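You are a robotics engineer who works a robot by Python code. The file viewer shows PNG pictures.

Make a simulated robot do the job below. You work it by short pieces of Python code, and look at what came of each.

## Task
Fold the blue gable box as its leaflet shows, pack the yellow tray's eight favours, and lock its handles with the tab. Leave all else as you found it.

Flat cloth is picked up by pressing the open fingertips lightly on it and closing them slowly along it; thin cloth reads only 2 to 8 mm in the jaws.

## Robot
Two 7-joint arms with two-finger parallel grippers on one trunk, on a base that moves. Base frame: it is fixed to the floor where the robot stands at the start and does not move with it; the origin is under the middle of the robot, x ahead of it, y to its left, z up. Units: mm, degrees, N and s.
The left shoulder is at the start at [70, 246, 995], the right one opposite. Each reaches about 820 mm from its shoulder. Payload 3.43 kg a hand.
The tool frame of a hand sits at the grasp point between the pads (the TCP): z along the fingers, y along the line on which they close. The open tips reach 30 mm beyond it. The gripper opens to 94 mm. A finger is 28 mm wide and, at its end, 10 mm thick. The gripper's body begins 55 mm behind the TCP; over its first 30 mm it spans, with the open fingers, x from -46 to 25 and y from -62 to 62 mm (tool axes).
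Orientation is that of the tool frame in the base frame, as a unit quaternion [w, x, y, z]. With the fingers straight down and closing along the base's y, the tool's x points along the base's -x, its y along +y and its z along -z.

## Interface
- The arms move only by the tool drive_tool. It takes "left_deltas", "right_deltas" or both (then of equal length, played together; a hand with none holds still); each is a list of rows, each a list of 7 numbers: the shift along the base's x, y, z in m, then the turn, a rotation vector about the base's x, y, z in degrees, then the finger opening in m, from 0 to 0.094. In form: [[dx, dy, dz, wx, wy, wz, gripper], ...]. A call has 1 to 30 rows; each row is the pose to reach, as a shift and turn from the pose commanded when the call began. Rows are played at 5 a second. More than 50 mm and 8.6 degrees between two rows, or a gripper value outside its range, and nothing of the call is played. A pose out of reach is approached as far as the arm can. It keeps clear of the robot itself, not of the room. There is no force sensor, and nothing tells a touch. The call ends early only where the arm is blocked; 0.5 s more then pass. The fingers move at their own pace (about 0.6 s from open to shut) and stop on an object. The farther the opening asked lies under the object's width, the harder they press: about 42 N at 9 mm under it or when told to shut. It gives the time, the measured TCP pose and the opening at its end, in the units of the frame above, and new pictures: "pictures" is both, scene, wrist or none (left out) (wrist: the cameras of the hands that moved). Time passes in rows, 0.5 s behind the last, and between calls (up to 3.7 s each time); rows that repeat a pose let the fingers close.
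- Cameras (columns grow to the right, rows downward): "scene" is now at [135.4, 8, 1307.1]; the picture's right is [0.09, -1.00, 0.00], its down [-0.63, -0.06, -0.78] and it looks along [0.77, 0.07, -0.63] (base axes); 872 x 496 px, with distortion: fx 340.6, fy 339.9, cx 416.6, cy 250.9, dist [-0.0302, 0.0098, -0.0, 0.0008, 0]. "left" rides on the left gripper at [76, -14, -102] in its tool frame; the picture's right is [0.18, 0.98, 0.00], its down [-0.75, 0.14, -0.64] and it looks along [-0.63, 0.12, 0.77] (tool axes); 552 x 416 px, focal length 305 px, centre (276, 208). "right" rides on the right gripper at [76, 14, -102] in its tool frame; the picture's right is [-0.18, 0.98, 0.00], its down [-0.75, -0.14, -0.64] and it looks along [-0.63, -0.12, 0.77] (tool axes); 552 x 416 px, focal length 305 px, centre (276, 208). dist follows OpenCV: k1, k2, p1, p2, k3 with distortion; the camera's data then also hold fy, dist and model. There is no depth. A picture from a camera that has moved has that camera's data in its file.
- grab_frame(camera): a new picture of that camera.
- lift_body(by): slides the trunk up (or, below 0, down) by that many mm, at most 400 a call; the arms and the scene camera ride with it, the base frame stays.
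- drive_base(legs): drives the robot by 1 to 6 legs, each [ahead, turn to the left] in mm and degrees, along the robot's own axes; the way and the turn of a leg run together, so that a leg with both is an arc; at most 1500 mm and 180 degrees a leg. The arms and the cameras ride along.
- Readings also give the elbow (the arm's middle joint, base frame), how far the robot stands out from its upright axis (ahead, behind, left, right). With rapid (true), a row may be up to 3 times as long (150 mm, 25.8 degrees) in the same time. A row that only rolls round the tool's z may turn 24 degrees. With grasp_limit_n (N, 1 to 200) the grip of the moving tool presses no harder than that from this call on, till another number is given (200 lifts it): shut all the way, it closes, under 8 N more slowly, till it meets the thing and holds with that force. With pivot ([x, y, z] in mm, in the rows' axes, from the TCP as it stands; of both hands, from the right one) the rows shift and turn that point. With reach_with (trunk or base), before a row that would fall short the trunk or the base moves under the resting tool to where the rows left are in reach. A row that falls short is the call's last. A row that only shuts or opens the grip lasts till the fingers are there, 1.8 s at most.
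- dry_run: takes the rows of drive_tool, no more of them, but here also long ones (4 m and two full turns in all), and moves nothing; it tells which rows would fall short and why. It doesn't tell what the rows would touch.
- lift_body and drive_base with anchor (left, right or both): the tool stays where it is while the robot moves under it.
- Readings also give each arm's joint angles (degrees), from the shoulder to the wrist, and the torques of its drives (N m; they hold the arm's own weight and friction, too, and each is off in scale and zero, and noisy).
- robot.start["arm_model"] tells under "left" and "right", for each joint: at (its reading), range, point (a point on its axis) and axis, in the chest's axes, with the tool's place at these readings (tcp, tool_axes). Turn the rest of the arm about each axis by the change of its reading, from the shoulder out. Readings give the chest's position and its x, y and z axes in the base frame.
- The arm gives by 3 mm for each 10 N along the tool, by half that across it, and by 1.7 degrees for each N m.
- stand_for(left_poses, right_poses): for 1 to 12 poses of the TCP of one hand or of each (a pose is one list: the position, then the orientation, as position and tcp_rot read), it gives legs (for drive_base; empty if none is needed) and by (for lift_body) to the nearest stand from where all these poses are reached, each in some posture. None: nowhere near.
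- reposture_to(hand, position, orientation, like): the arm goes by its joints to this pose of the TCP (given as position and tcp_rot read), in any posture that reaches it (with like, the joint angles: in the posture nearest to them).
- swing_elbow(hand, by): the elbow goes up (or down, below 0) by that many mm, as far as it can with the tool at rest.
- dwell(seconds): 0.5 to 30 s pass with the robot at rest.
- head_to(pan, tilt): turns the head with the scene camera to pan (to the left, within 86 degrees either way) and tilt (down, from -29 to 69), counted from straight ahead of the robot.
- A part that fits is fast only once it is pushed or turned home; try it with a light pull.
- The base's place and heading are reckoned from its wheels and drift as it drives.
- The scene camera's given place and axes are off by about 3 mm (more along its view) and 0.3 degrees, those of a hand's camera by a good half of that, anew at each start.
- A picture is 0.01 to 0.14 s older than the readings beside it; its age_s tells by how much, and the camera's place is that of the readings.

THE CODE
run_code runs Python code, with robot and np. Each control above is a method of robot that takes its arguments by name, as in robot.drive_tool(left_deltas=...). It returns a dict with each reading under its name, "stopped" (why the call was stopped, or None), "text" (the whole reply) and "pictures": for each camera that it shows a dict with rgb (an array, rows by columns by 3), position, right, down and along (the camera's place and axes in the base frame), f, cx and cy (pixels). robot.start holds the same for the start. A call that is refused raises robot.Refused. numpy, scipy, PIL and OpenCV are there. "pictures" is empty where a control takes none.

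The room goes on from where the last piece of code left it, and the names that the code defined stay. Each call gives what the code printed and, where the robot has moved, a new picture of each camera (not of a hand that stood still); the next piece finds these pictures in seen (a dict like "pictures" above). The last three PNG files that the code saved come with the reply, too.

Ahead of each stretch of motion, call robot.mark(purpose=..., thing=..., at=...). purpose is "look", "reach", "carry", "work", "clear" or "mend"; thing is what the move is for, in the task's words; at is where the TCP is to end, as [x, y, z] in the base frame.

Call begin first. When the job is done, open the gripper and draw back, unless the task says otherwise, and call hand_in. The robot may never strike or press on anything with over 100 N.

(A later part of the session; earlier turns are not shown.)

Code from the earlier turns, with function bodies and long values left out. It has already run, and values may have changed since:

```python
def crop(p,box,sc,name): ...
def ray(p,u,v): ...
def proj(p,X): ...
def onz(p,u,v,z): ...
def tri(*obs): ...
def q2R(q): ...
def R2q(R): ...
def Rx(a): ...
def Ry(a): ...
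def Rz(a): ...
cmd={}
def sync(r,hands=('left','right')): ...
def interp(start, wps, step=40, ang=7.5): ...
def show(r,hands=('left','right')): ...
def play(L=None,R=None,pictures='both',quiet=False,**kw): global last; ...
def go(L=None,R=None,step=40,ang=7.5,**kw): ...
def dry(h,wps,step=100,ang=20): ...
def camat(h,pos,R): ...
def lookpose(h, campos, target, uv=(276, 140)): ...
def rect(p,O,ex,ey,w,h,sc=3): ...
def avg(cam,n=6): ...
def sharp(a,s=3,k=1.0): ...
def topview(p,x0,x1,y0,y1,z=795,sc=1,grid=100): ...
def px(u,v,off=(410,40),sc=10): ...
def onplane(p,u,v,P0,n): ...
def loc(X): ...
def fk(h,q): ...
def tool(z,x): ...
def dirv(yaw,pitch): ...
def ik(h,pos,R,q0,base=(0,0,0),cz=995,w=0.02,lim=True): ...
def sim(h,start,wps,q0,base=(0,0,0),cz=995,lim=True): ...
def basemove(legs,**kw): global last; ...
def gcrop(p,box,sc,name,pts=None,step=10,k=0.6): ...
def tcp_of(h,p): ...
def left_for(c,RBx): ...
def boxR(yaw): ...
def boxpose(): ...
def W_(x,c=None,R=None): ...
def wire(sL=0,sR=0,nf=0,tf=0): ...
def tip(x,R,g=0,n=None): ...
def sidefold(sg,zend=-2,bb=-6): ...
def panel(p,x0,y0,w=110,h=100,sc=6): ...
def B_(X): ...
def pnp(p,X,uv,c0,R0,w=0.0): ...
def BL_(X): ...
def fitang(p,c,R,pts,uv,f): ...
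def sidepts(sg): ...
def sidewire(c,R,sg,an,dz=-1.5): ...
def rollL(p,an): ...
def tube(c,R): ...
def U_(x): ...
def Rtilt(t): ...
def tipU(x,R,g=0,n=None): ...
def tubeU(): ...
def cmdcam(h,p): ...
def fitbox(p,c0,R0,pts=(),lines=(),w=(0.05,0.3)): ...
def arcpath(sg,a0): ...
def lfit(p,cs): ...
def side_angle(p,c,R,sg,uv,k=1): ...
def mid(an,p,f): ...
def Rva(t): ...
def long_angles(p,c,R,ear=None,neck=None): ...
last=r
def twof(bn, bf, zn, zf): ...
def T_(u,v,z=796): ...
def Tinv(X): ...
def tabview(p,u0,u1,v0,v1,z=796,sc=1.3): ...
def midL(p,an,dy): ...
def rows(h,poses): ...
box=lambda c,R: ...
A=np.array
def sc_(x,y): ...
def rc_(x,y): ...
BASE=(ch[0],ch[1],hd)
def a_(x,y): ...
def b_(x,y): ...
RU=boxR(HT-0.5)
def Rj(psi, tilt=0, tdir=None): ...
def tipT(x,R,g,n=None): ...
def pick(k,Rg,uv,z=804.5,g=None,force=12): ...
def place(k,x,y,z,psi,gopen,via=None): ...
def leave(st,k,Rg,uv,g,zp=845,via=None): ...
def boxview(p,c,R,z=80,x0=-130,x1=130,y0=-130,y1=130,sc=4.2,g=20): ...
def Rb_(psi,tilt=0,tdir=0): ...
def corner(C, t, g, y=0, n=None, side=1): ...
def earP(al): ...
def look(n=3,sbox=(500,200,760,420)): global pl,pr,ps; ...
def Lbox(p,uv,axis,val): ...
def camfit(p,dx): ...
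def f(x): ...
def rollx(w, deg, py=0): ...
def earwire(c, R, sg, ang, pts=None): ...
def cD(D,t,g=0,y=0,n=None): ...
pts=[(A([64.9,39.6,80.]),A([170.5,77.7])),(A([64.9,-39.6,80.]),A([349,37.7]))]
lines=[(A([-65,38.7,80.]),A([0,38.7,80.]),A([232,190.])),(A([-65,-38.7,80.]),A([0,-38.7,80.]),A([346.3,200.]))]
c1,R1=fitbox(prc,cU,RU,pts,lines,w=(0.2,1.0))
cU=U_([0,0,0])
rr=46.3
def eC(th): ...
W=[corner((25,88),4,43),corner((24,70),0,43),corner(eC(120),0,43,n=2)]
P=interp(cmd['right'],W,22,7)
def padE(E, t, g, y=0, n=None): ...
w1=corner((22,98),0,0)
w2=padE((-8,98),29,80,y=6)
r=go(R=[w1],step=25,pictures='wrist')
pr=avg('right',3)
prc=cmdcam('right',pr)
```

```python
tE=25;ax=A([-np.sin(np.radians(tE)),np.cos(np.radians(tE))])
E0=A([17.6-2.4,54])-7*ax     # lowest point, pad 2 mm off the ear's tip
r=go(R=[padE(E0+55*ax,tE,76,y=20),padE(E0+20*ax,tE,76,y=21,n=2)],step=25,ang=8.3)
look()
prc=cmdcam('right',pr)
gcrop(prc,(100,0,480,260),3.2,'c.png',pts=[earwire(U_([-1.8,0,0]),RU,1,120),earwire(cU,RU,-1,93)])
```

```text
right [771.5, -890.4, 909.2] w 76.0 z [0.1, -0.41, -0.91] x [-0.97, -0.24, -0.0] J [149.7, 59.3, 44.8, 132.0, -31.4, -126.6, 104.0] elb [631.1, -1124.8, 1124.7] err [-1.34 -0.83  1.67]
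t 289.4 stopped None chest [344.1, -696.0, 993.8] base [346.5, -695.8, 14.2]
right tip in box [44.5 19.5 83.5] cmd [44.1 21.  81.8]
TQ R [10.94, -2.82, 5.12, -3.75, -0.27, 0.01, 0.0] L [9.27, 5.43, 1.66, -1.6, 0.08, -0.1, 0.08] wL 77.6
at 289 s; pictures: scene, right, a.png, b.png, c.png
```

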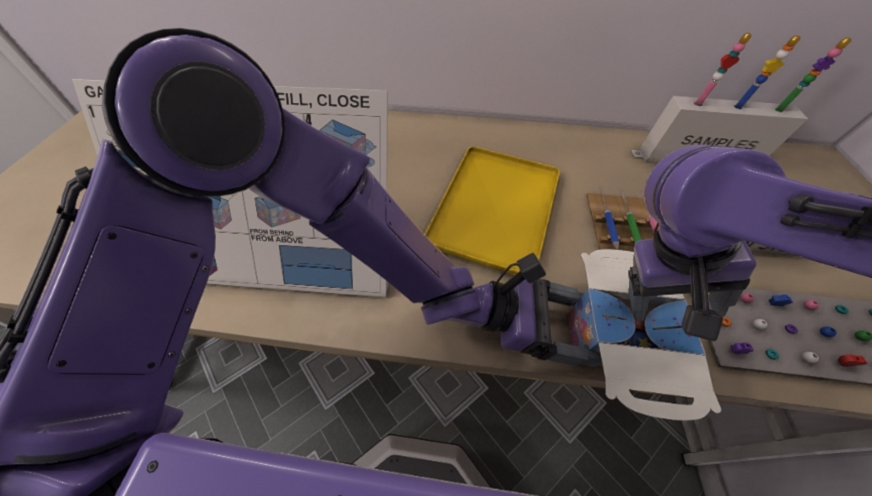

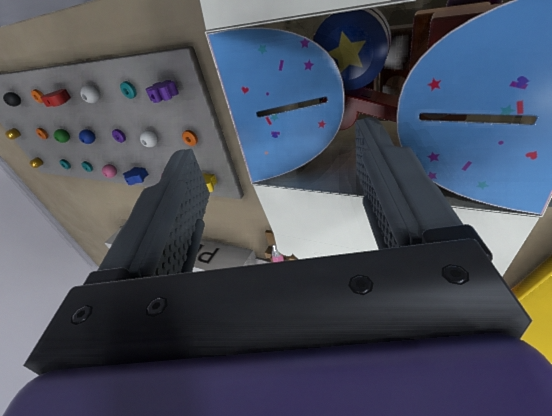

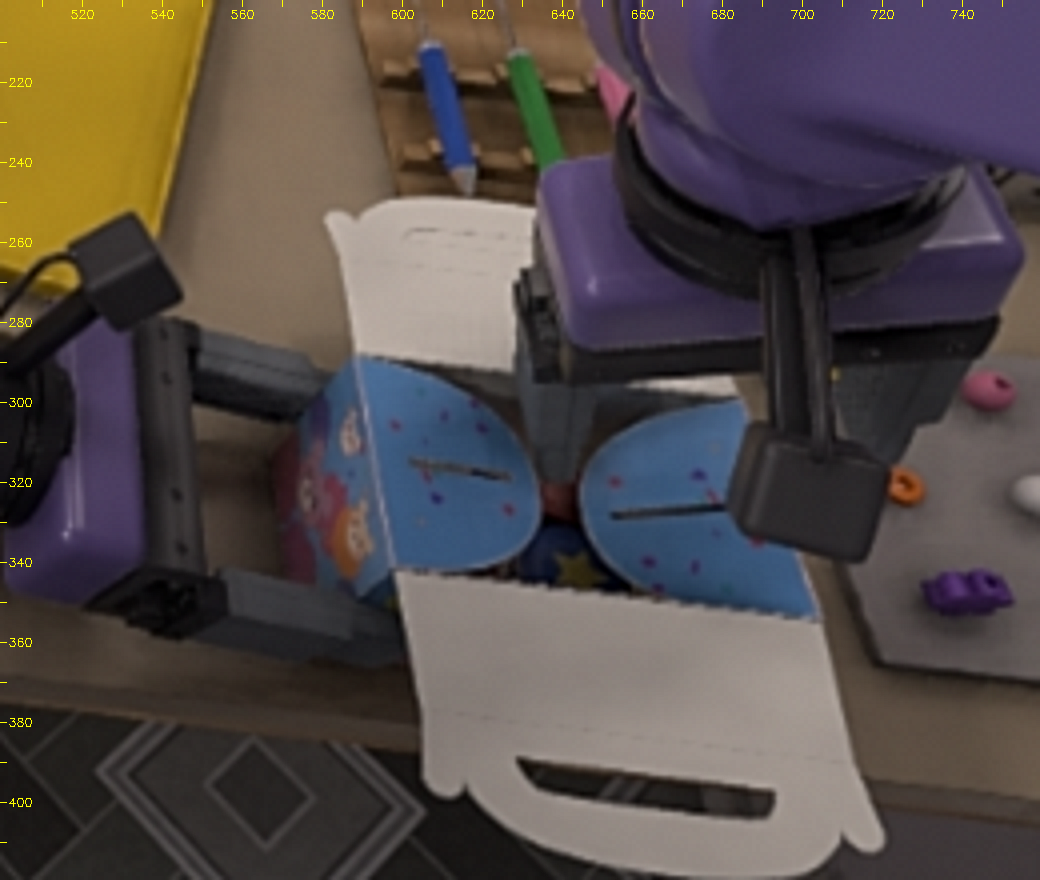

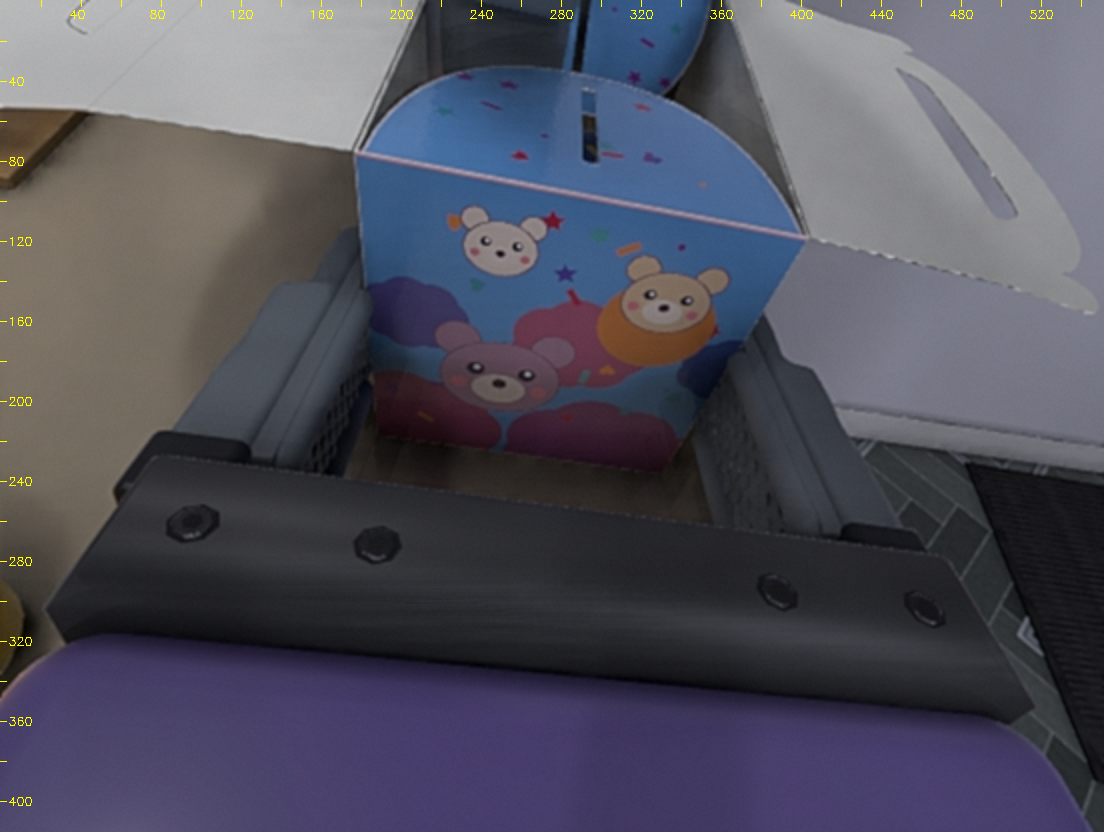

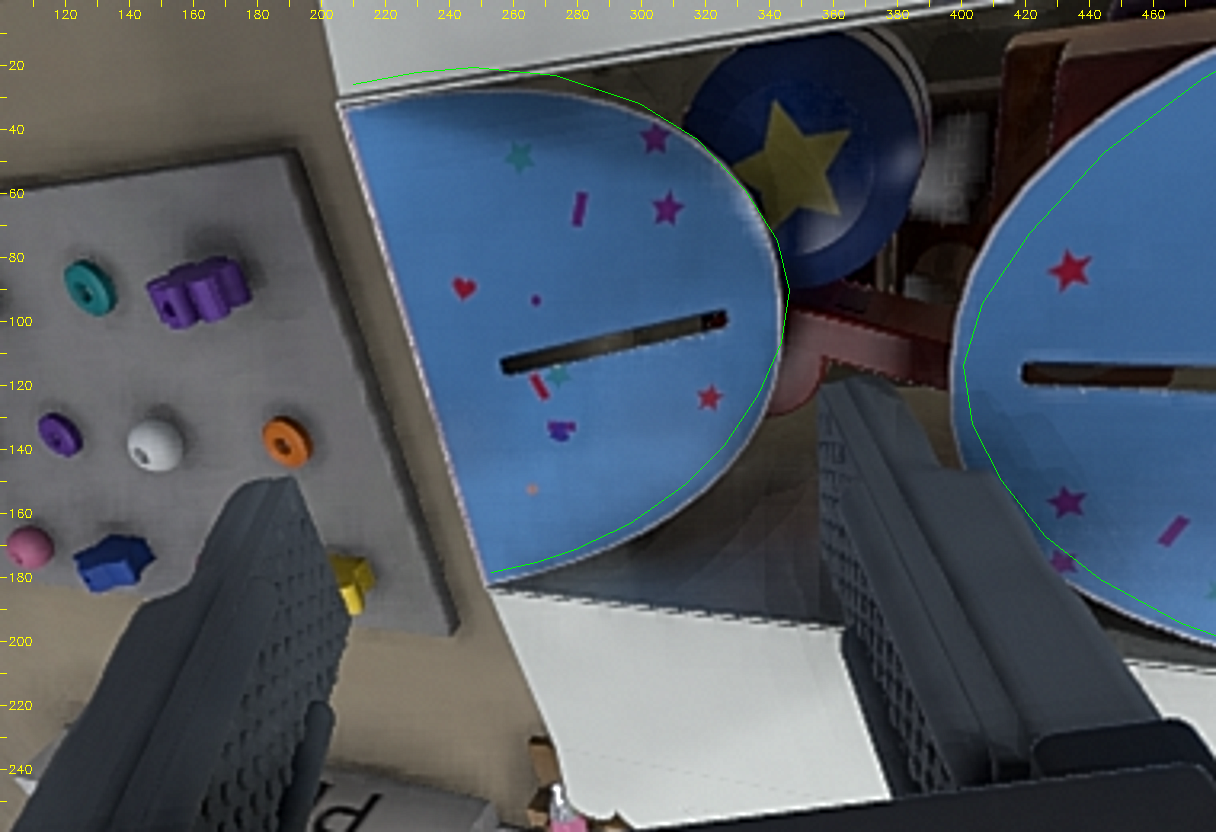

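```python
def EE(th,i=1.0): a=np.radians(th);return A([63.6-52*np.sin(a)+i,80+52*np.cos(a)])-7*ax-[0,1]
P=[padE(E0+[1,-1]+10*ax,tE,76,y=22),padE(E0+[1,-1],tE,76,y=22),padE(EE(120,0.6),tE,76,y=22)]+[padE(EE(a,i),tE,76,y=22) for a,i in((116,1.2),(109,1.3),(101,1.2),(93,1),(86,.8))]+[padE(EE(86,-5),tE,76,y=22)]
r=play(R=P)
look()
prc=cmdcam('right',pr)
gcrop(prc,(100,0,480,260),3.2,'c.png',pts=[earwire(U_([-.8,1.5,0]),RU,1,a) for a in(90,105,120)]+[earwire(U_([1,1.5,0]),RU,-1,93)])
```

```text
right [774.4, -888.3, 920.1] w 76.0 z [0.1, -0.41, -0.91] x [-0.97, -0.24, 0.0] J [150.8, 58.4, 45.0, 130.6, -29.6, -127.4, 103.3] elb [629.4, -1120.7, 1131.6] err [0.59 1.01 2.07]
t 291.8 stopped None chest [344.1, -696.0, 993.3] base [346.5, -695.8, 14.2]
right tip in box [43.2 22.8 94.4] cmd [44.1 22.  92.3]
TQ R [11.7, -2.89, 5.39, -4.04, -0.19, -0.05, 0.03] L [9.5, 6.48, 1.64, -1.33, 0.03, -0.16, 0.04] wL 77.6
at 292 s; pictures: scene, right, a.png, b.png, c.png
```

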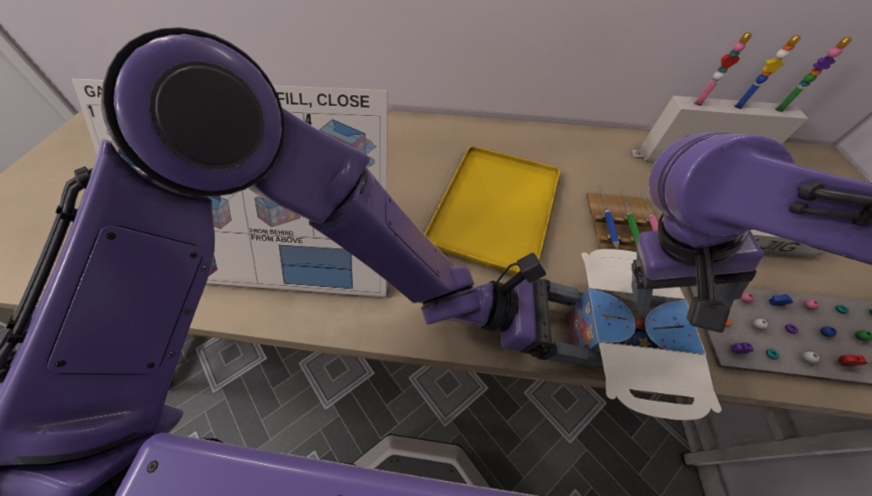

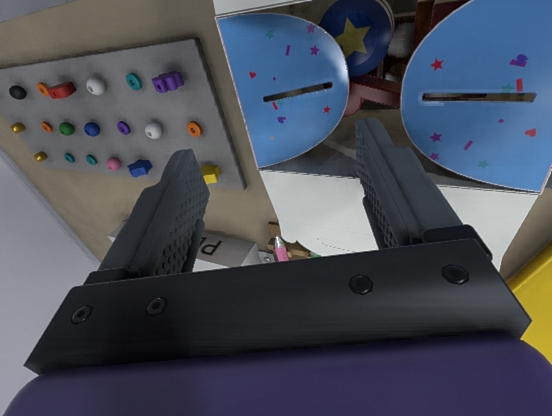

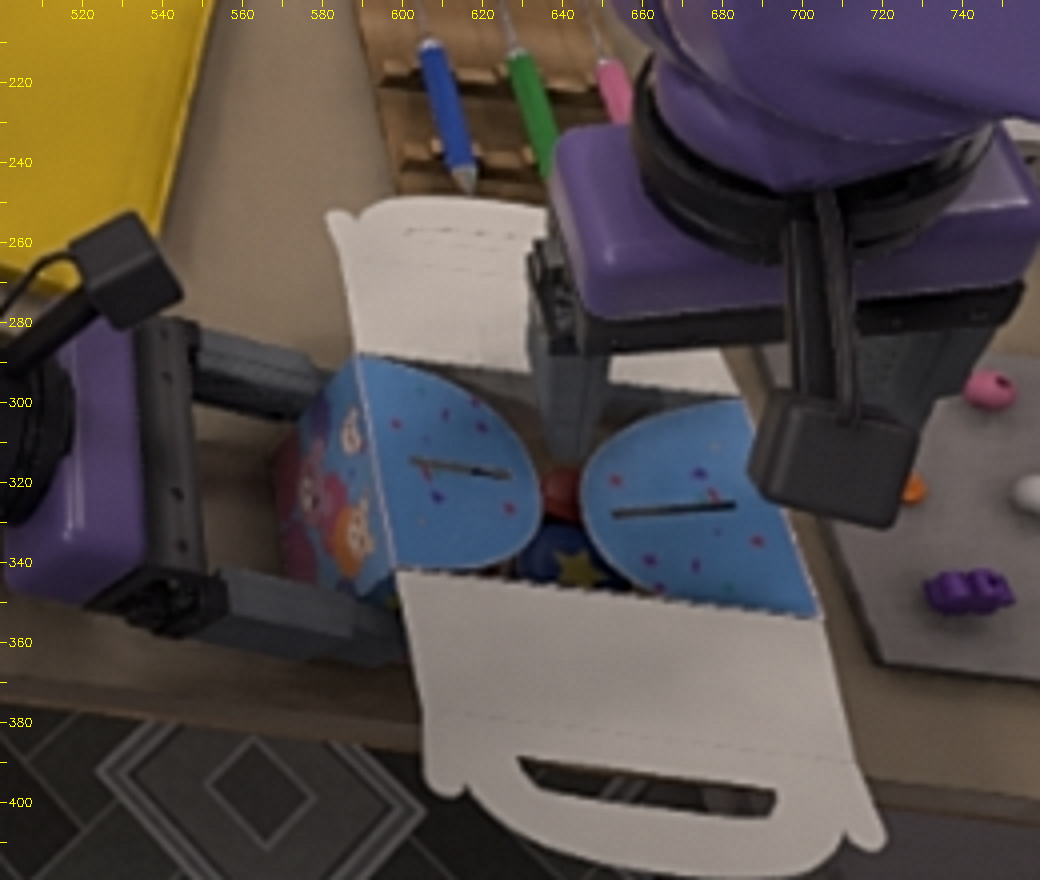

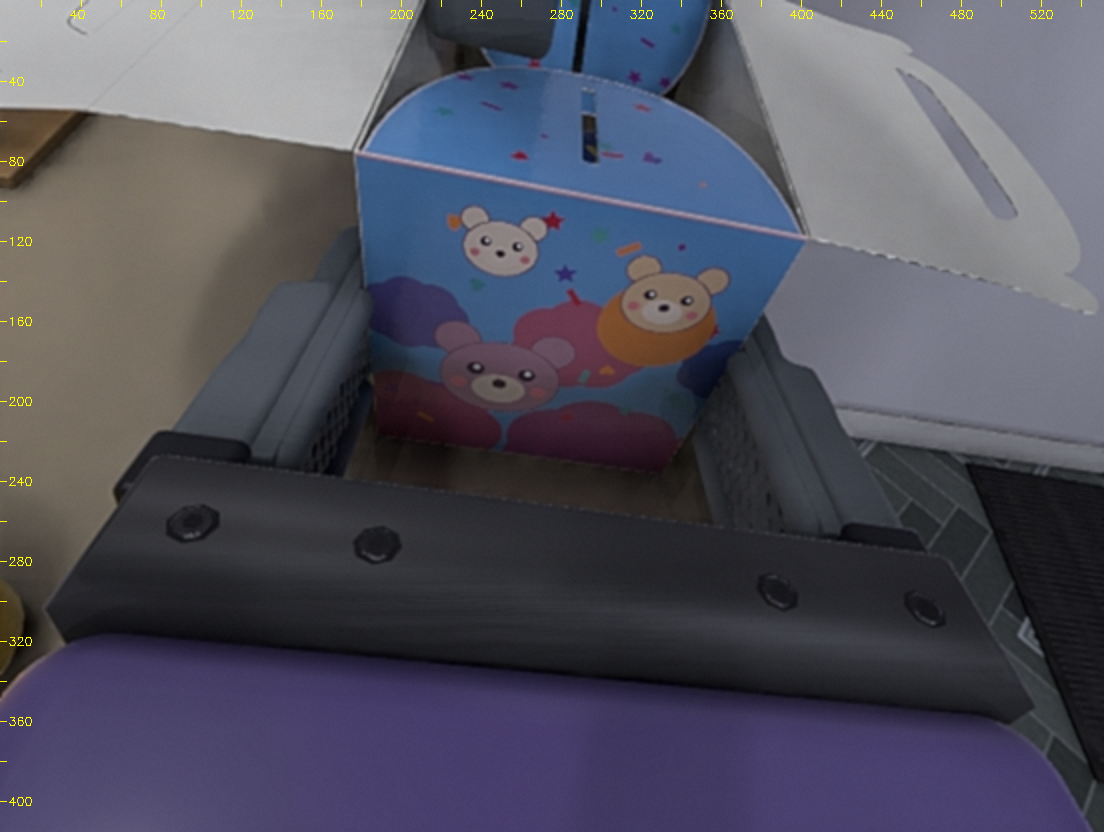

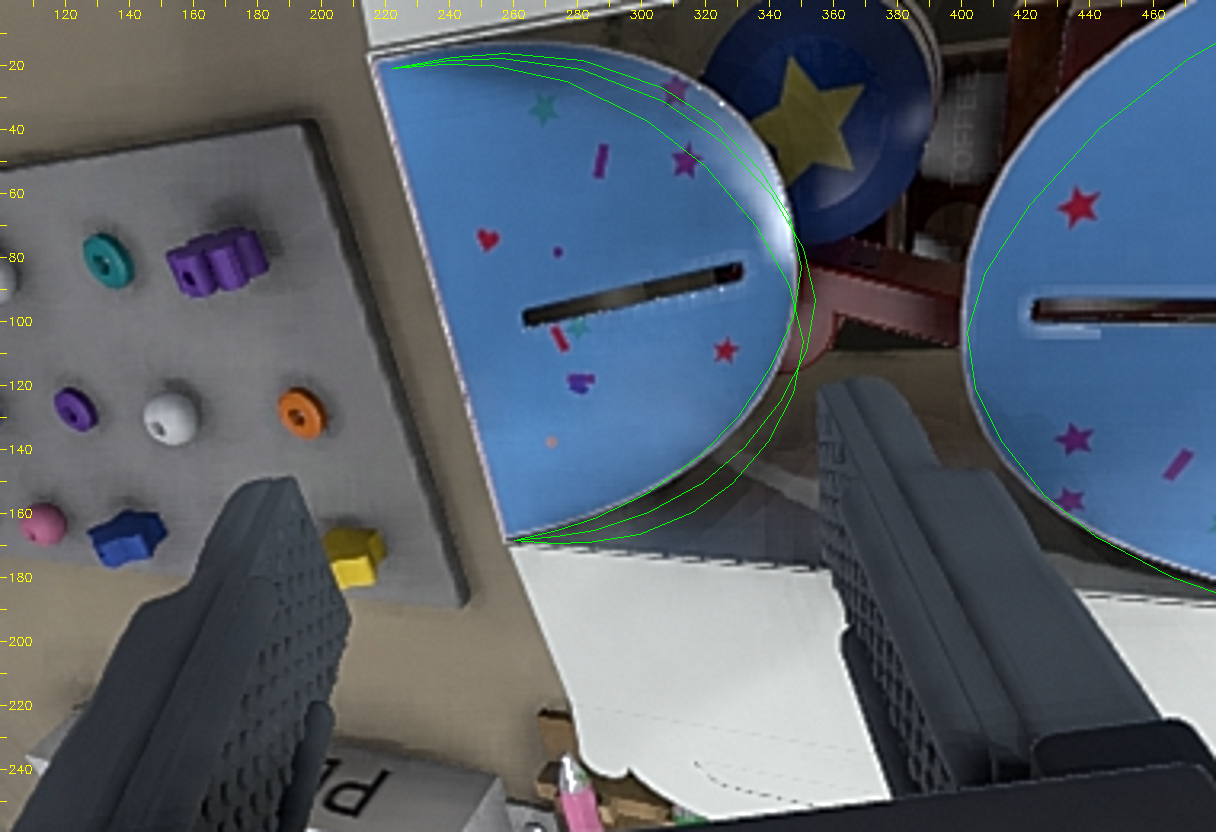

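```python
Eb=A([19.3,45.5])
r=play(R=[padE(Eb+22*ax,tE,76,y=18),padE(Eb+9*ax,tE,76,y=17),padE(Eb,tE,76,y=17)])
look()
prc=cmdcam('right',pr)
gcrop(pr,(230,40,450,220),5.5,'c.png')
```

```text
right [771.4, -898.7, 888.1] w 76.0 z [0.1, -0.41, -0.91] x [-0.97, -0.24, -0.0] J [146.6, 62.6, 44.0, 133.8, -36.5, -126.0, 104.1] elb [633.0, -1128.8, 1108.4] err [0.1  1.15 0.85]
t 292.9 stopped None chest [343.8, -696.2, 996.9] base [346.5, -695.8, 14.2]
right tip in box [52.5 17.3 62.4] cmd [53.7 17.  61.6]
TQ R [10.9, -3.21, 5.18, -3.06, -0.27, -0.05, 0.01] L [9.35, 6.02, 1.55, -1.56, 0.08, -0.16, 0.05] wL 77.6
at 293 s; pictures: scene, right, a.png, b.png, c.png
```

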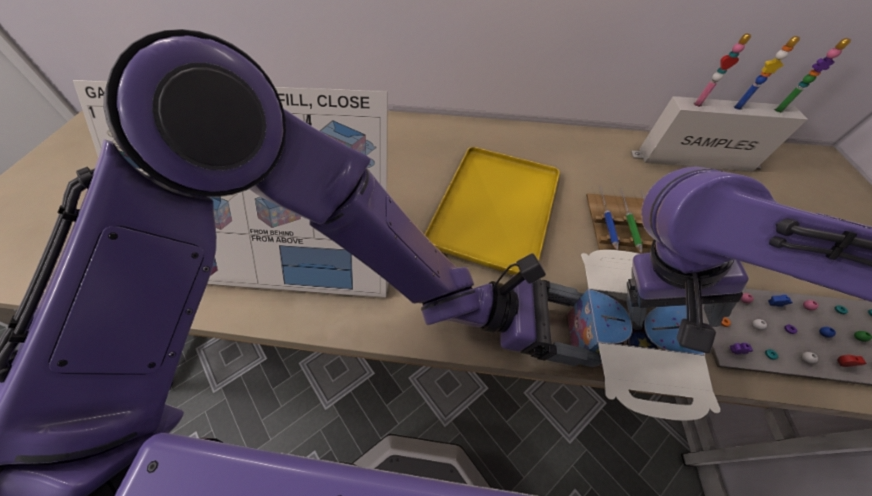

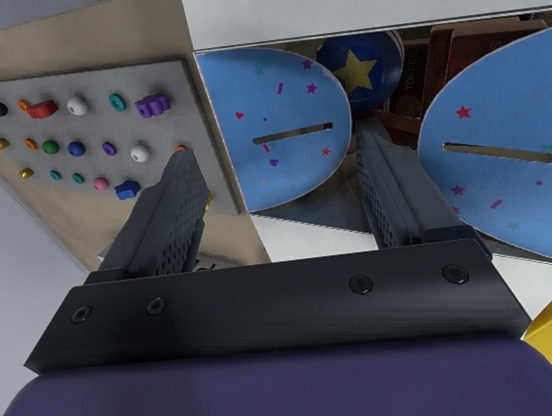

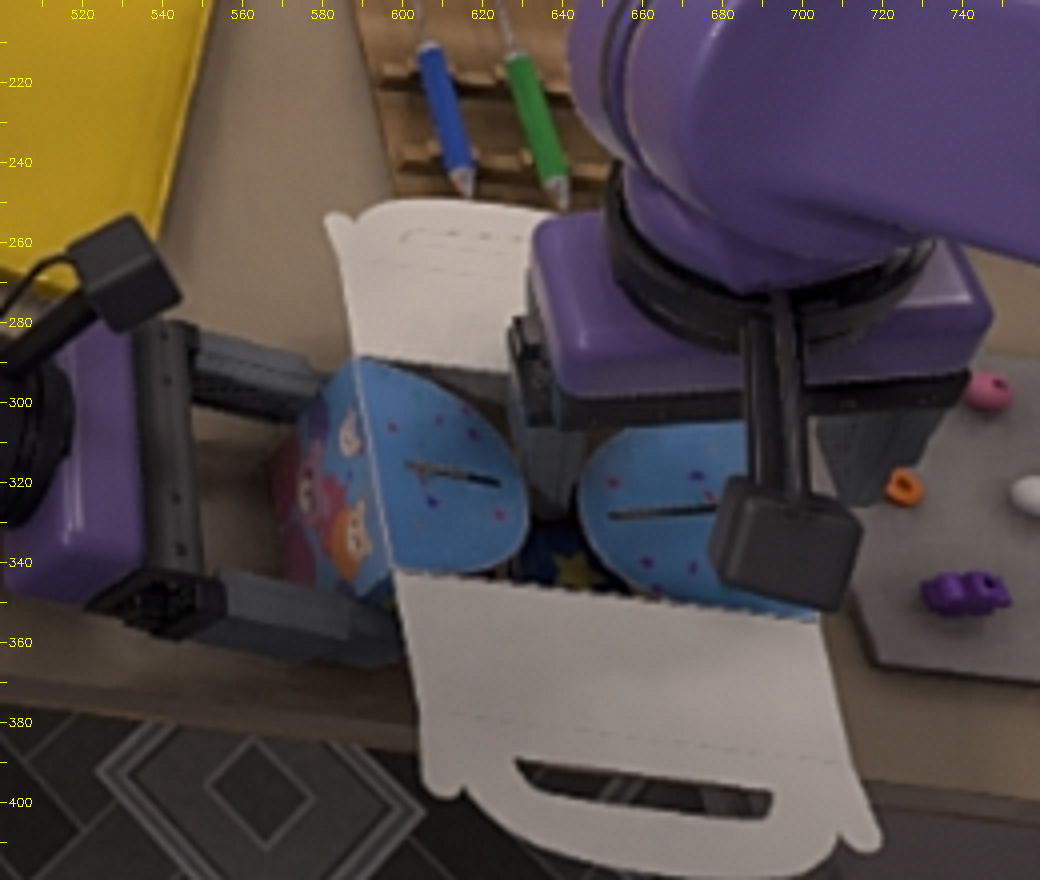

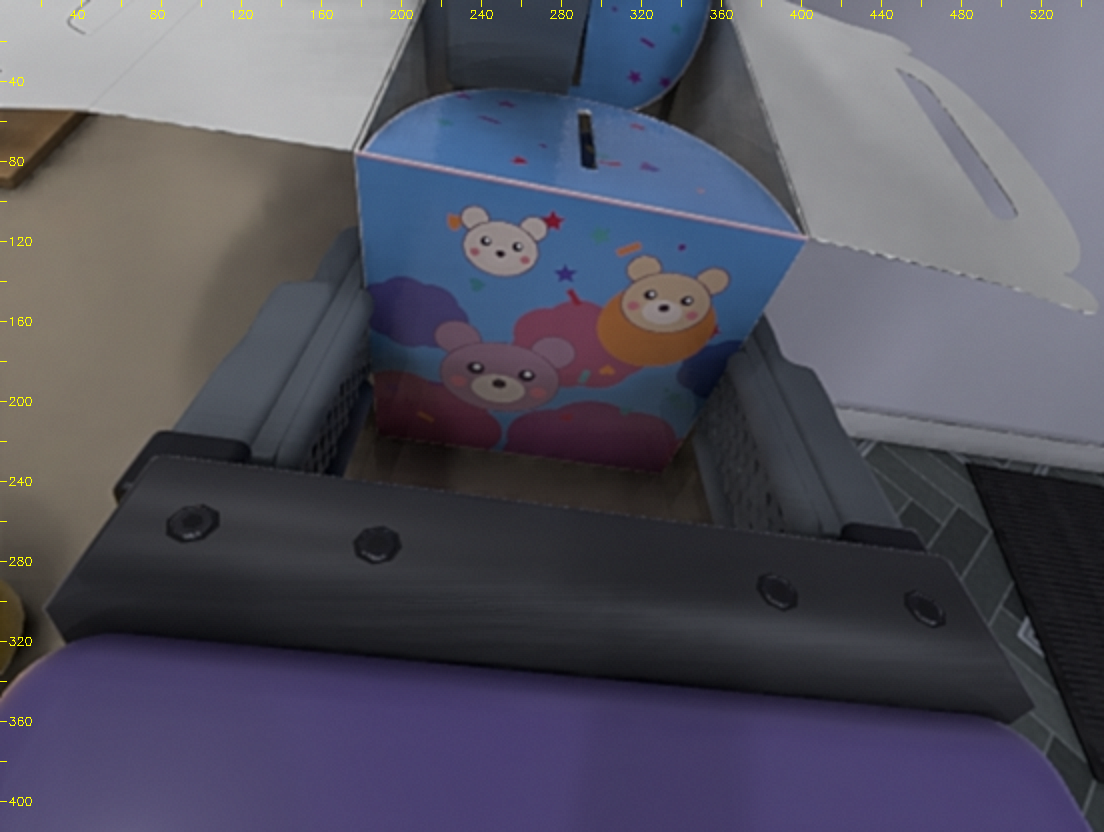

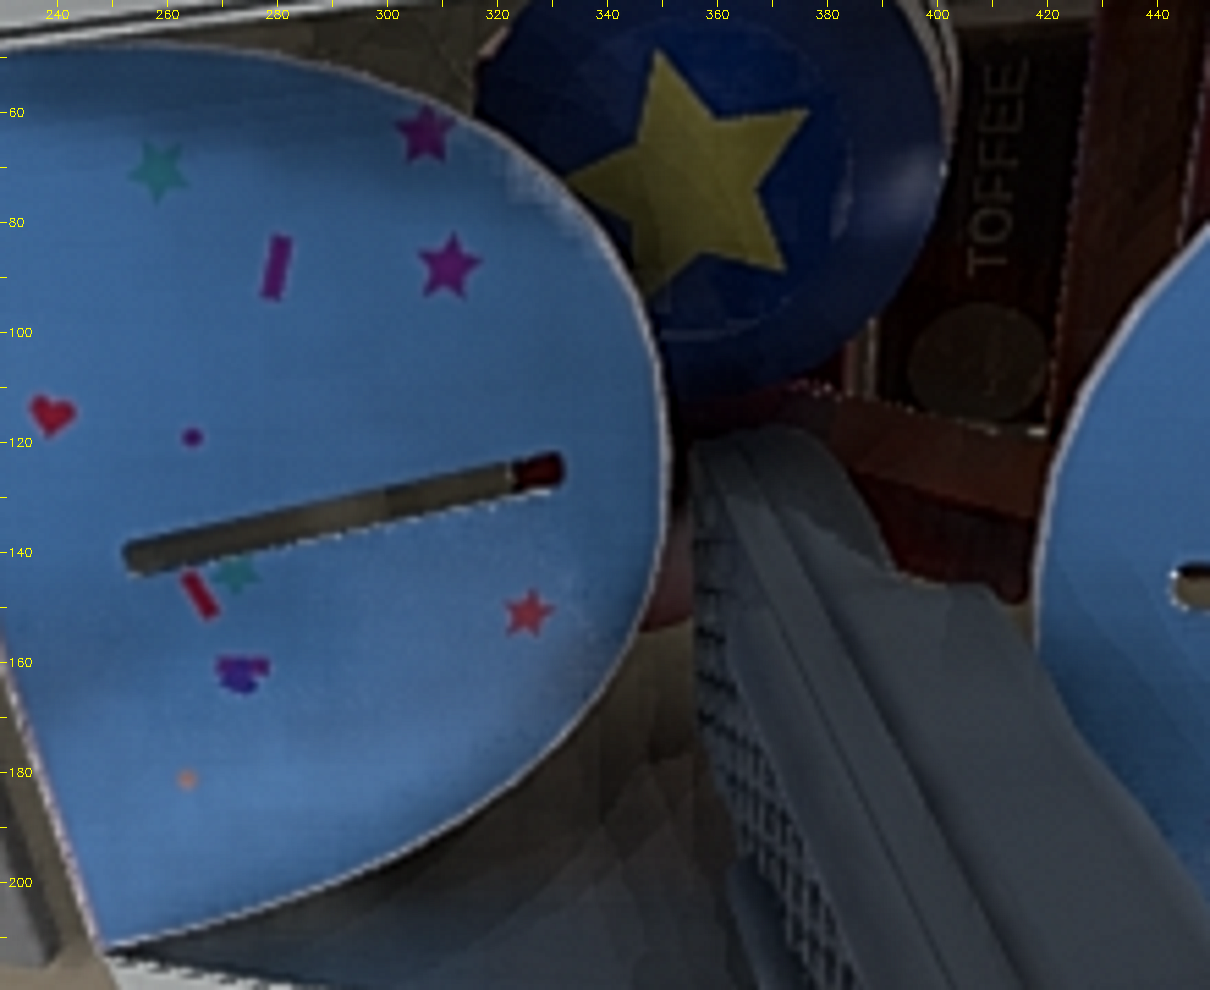

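```python
def PP(th): a=np.radians(th);return A([-53*np.sin(a),53*np.cos(a)])
Ec=Eb+[4,0]
P=[padE(Ec+[-0.5,0],tE,76,y=16)]+[padE(Ec+PP(a)-PP(120)+[i,0],tE,76,y=15.5) for a,i in((119,1.0),(115,1.6),(109,1.8),(102,1.6),(95,1.3),(88,1.0))]
r=play(R=P)
look()
gcrop(pr,(200,0,520,240),3.8,'c.png')
```

```text
right [768.6, -898.5, 916.2] w 76.1 z [0.1, -0.4, -0.91] x [-0.97, -0.24, 0.0] J [152.3, 61.3, 43.5, 132.7, -30.0, -128.7, 103.9] elb [621.6, -1130.7, 1122.1] err [-0.74 -0.29  0.6 ]
t 294.7 stopped None chest [343.9, -696.4, 996.9] base [346.5, -695.8, 14.2]
right tip in box [51.6 14.6 90.4] cmd [51.7 15.5 89.9]
TQ R [11.45, -4.18, 4.98, -4.51, -0.18, -0.17, 0.07] L [9.56, 6.98, 0.91, -0.93, 0.07, -0.13, 0.01] wL 77.6
at 295 s; pictures: scene, right, a.png, b.png, c.png
```

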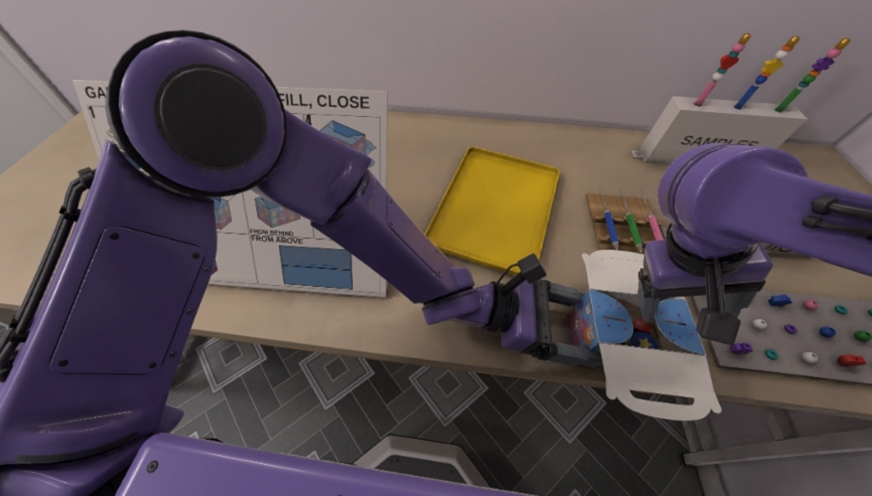

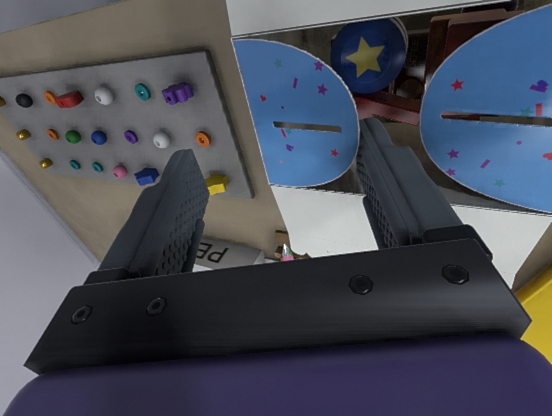

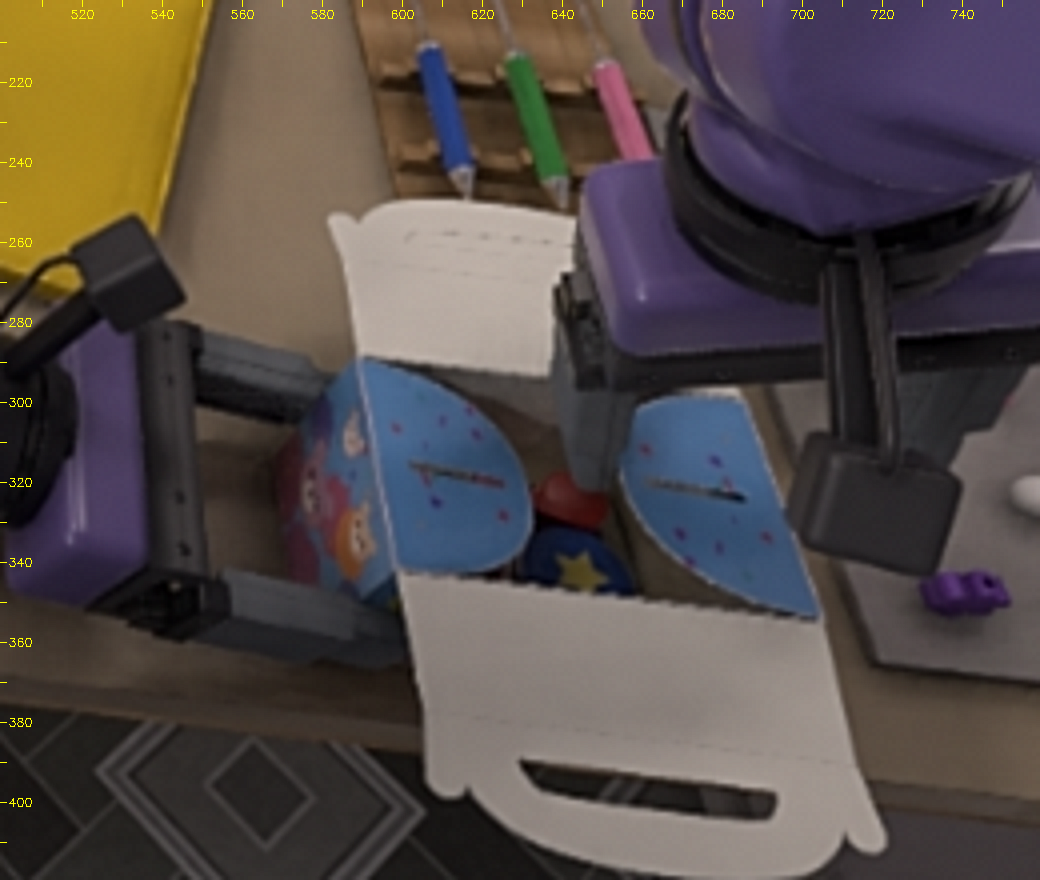

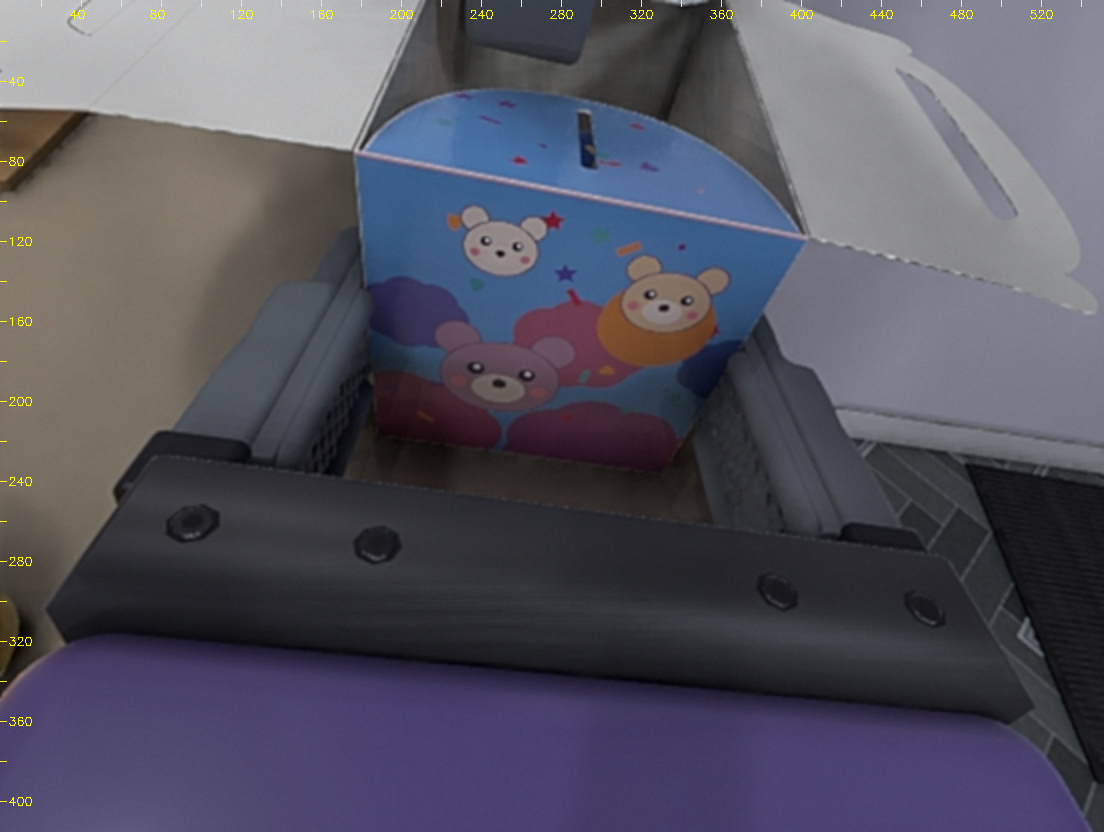

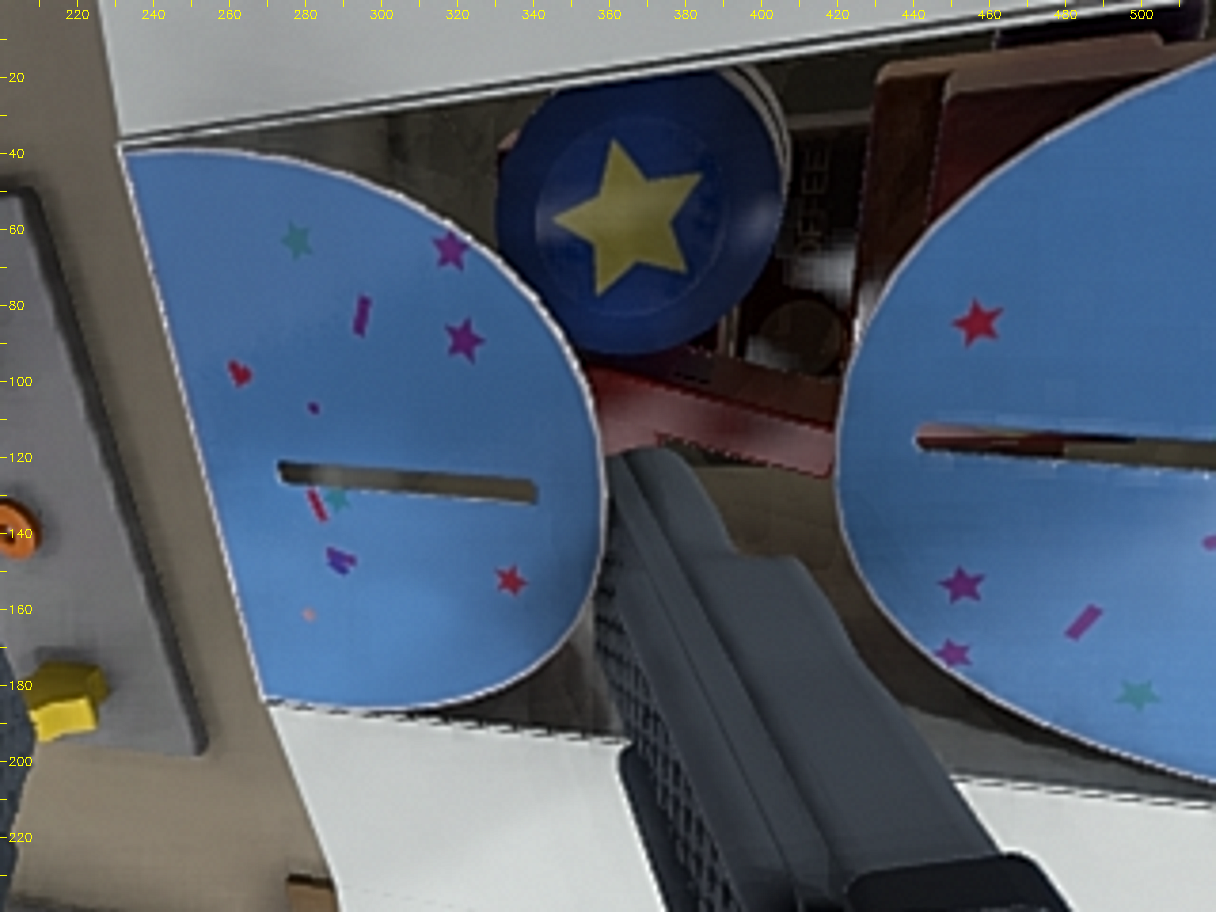

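```python
cU=U_([0.8,0.3,0])
def blk(y,z,x=48,t=45,n=None): return cD((x,z),t,0,y,n)
w_out=[padE(Ec+PP(88)-PP(120)+[-6,3],tE,74,y=16),padE((10,106),tE-6,60,y=22)]
Wf1=w_out+[tipU([62,55,116],Rb_(45,14,0),25),cD((74,104),42,0,76),blk(78,62,72),blk(79,61,48)]
Wf2=[blk(78,70),blk(75,83),blk(64,94.5),blk(49,105),blk(37,113),blk(28,112),blk(23,109.5)]
Wf3=[blk(28,112,56),blk(30,113,72)]
Wn1=[blk(-45,100,74),blk(-78,62,72)]
dry('right',Wf1,60,15)
sim('right',cmd['right'],Wf1+Wf2[-1:]+Wf3+Wn1+[blk(-79,61,48),blk(-25,113)],last['right_joint angles'],BASE)
```

```text
every row is in reach
[ 152.   59.   44.  132.  -29. -128.  104.] err 0.0 elb [  628. -1124.  1132.] wr [ 749. -813. 1090.]
[ 154.   62.   47.  129.  -25. -128.  101.] err 0.0 elb [  619. -1133.  1127.] wr [ 758. -827. 1122.]
[ 145.   83.   55.  117.  -23. -120.   32.] err 0.0 elb [  590. -1182.  1033.] wr [ 827. -963. 1128.]
[ 141.   92.   50.  104.  -13. -109.  -38.] err 0.0 elb [  569. -1193.   994.] wr [  875. -1071.  1057.]
[ 138.   93.   45.  103.  -16. -102.  -48.] err 0.0 elb [  565. -1194.   986.] wr [  879. -1076.  1007.]
[138.  92.  45. 107. -17. -97. -47.] err 0.0 elb [  569. -1193.   990.] wr [  874. -1052.  1006.]
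[ 139.  104.   57.  117.  -13. -112.  -29.] err 0.0 elb [  529. -1200.   951.] wr [  819. -1066.  1054.]
[ 139.  103.   57.  114.  -12. -113.  -30.] err 0.0 elb [  533. -1200.   955.] wr [  826. -1072.  1057.]
[ 139.  103.   58.  112.  -10. -116.  -30.] err 0.0 elb [  533. -1200.   956.] wr [  832. -1087.  1058.]
[ 133.  119.   68.  124.   -6. -127.  -22.] err 0.0 elb [  465. -1196.   909.] wr [  760. -1108.  1045.]
[ 130.  129.   67.  130.   -9. -130.  -24.] err 0.0 elb [  422. -1181.   883.] wr [  727. -1114.  1007.]
[ 132.  130.   65.  134.  -12. -127.  -23.] err 0.0 elb [  423. -1179.   877.] wr [  720. -1091.  1006.]
[ 137.  113.   64.  125.   -9. -121.  -21.] err 0.0 elb [  491. -1198.   921.] wr [  773. -1078.  1058.]
at 295 s; pictures: scene
```

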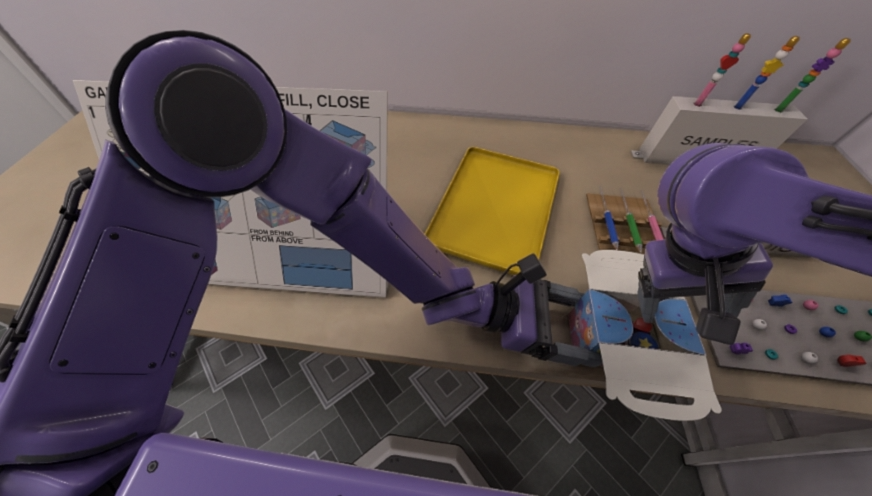

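```python
robot.mark(purpose='reach',thing='blue gable box (front roof)',at=list(map(float,Wf1[-1][0])))
r=go(R=Wf1,step=30,ang=8.3,pictures='wrist',grasp_limit_n=14)
gcrop(r['pictures']['right'],(0,0,552,416),2,'d.png',step=20)
robot.mark(purpose='work',thing='blue gable box (fold front roof)',at=list(map(float,Wf2[-1][0])))
r=go(R=Wf2,step=19,pictures='both')
look()
```

```text
right [839.8, -921.2, 872.1] w 15.3 z [-0.18, 0.68, -0.71] x [0.17, -0.69, -0.7] J [135.5, 91.2, 46.8, 106.4, -17.0, -97.4, -47.0] elb [571.2, -1193.3, 993.2] err [-1.3   0.81  0.93]
t 299.5 stopped None chest [343.8, -696.2, 996.9] base [346.5, -695.8, 14.2]
right [787.0, -936.7, 921.1] w 0.8 z [-0.18, 0.68, -0.71] x [0.17, -0.69, -0.7] J [139.9, 103.2, 56.4, 116.2, -12.6, -112.9, -28.4] elb [531.1, -1200.4, 955.0] err [ 0.21 -1.05  1.43]
t 301.4 stopped None chest [343.9, -696.2, 996.9] base [346.5, -695.8, 14.2]
right tip in box [ 58.7  22.8 101.3] cmd [ 57.5  23.  100. ]
TQ R [7.61, -7.05, 6.47, 1.55, 0.93, 0.57, 0.12] L [9.41, 6.42, 1.45, -1.54, 0.17, -0.14, 0.05] wL 77.6
at 302 s; pictures: scene, right, a.png, b.png, c.png
```

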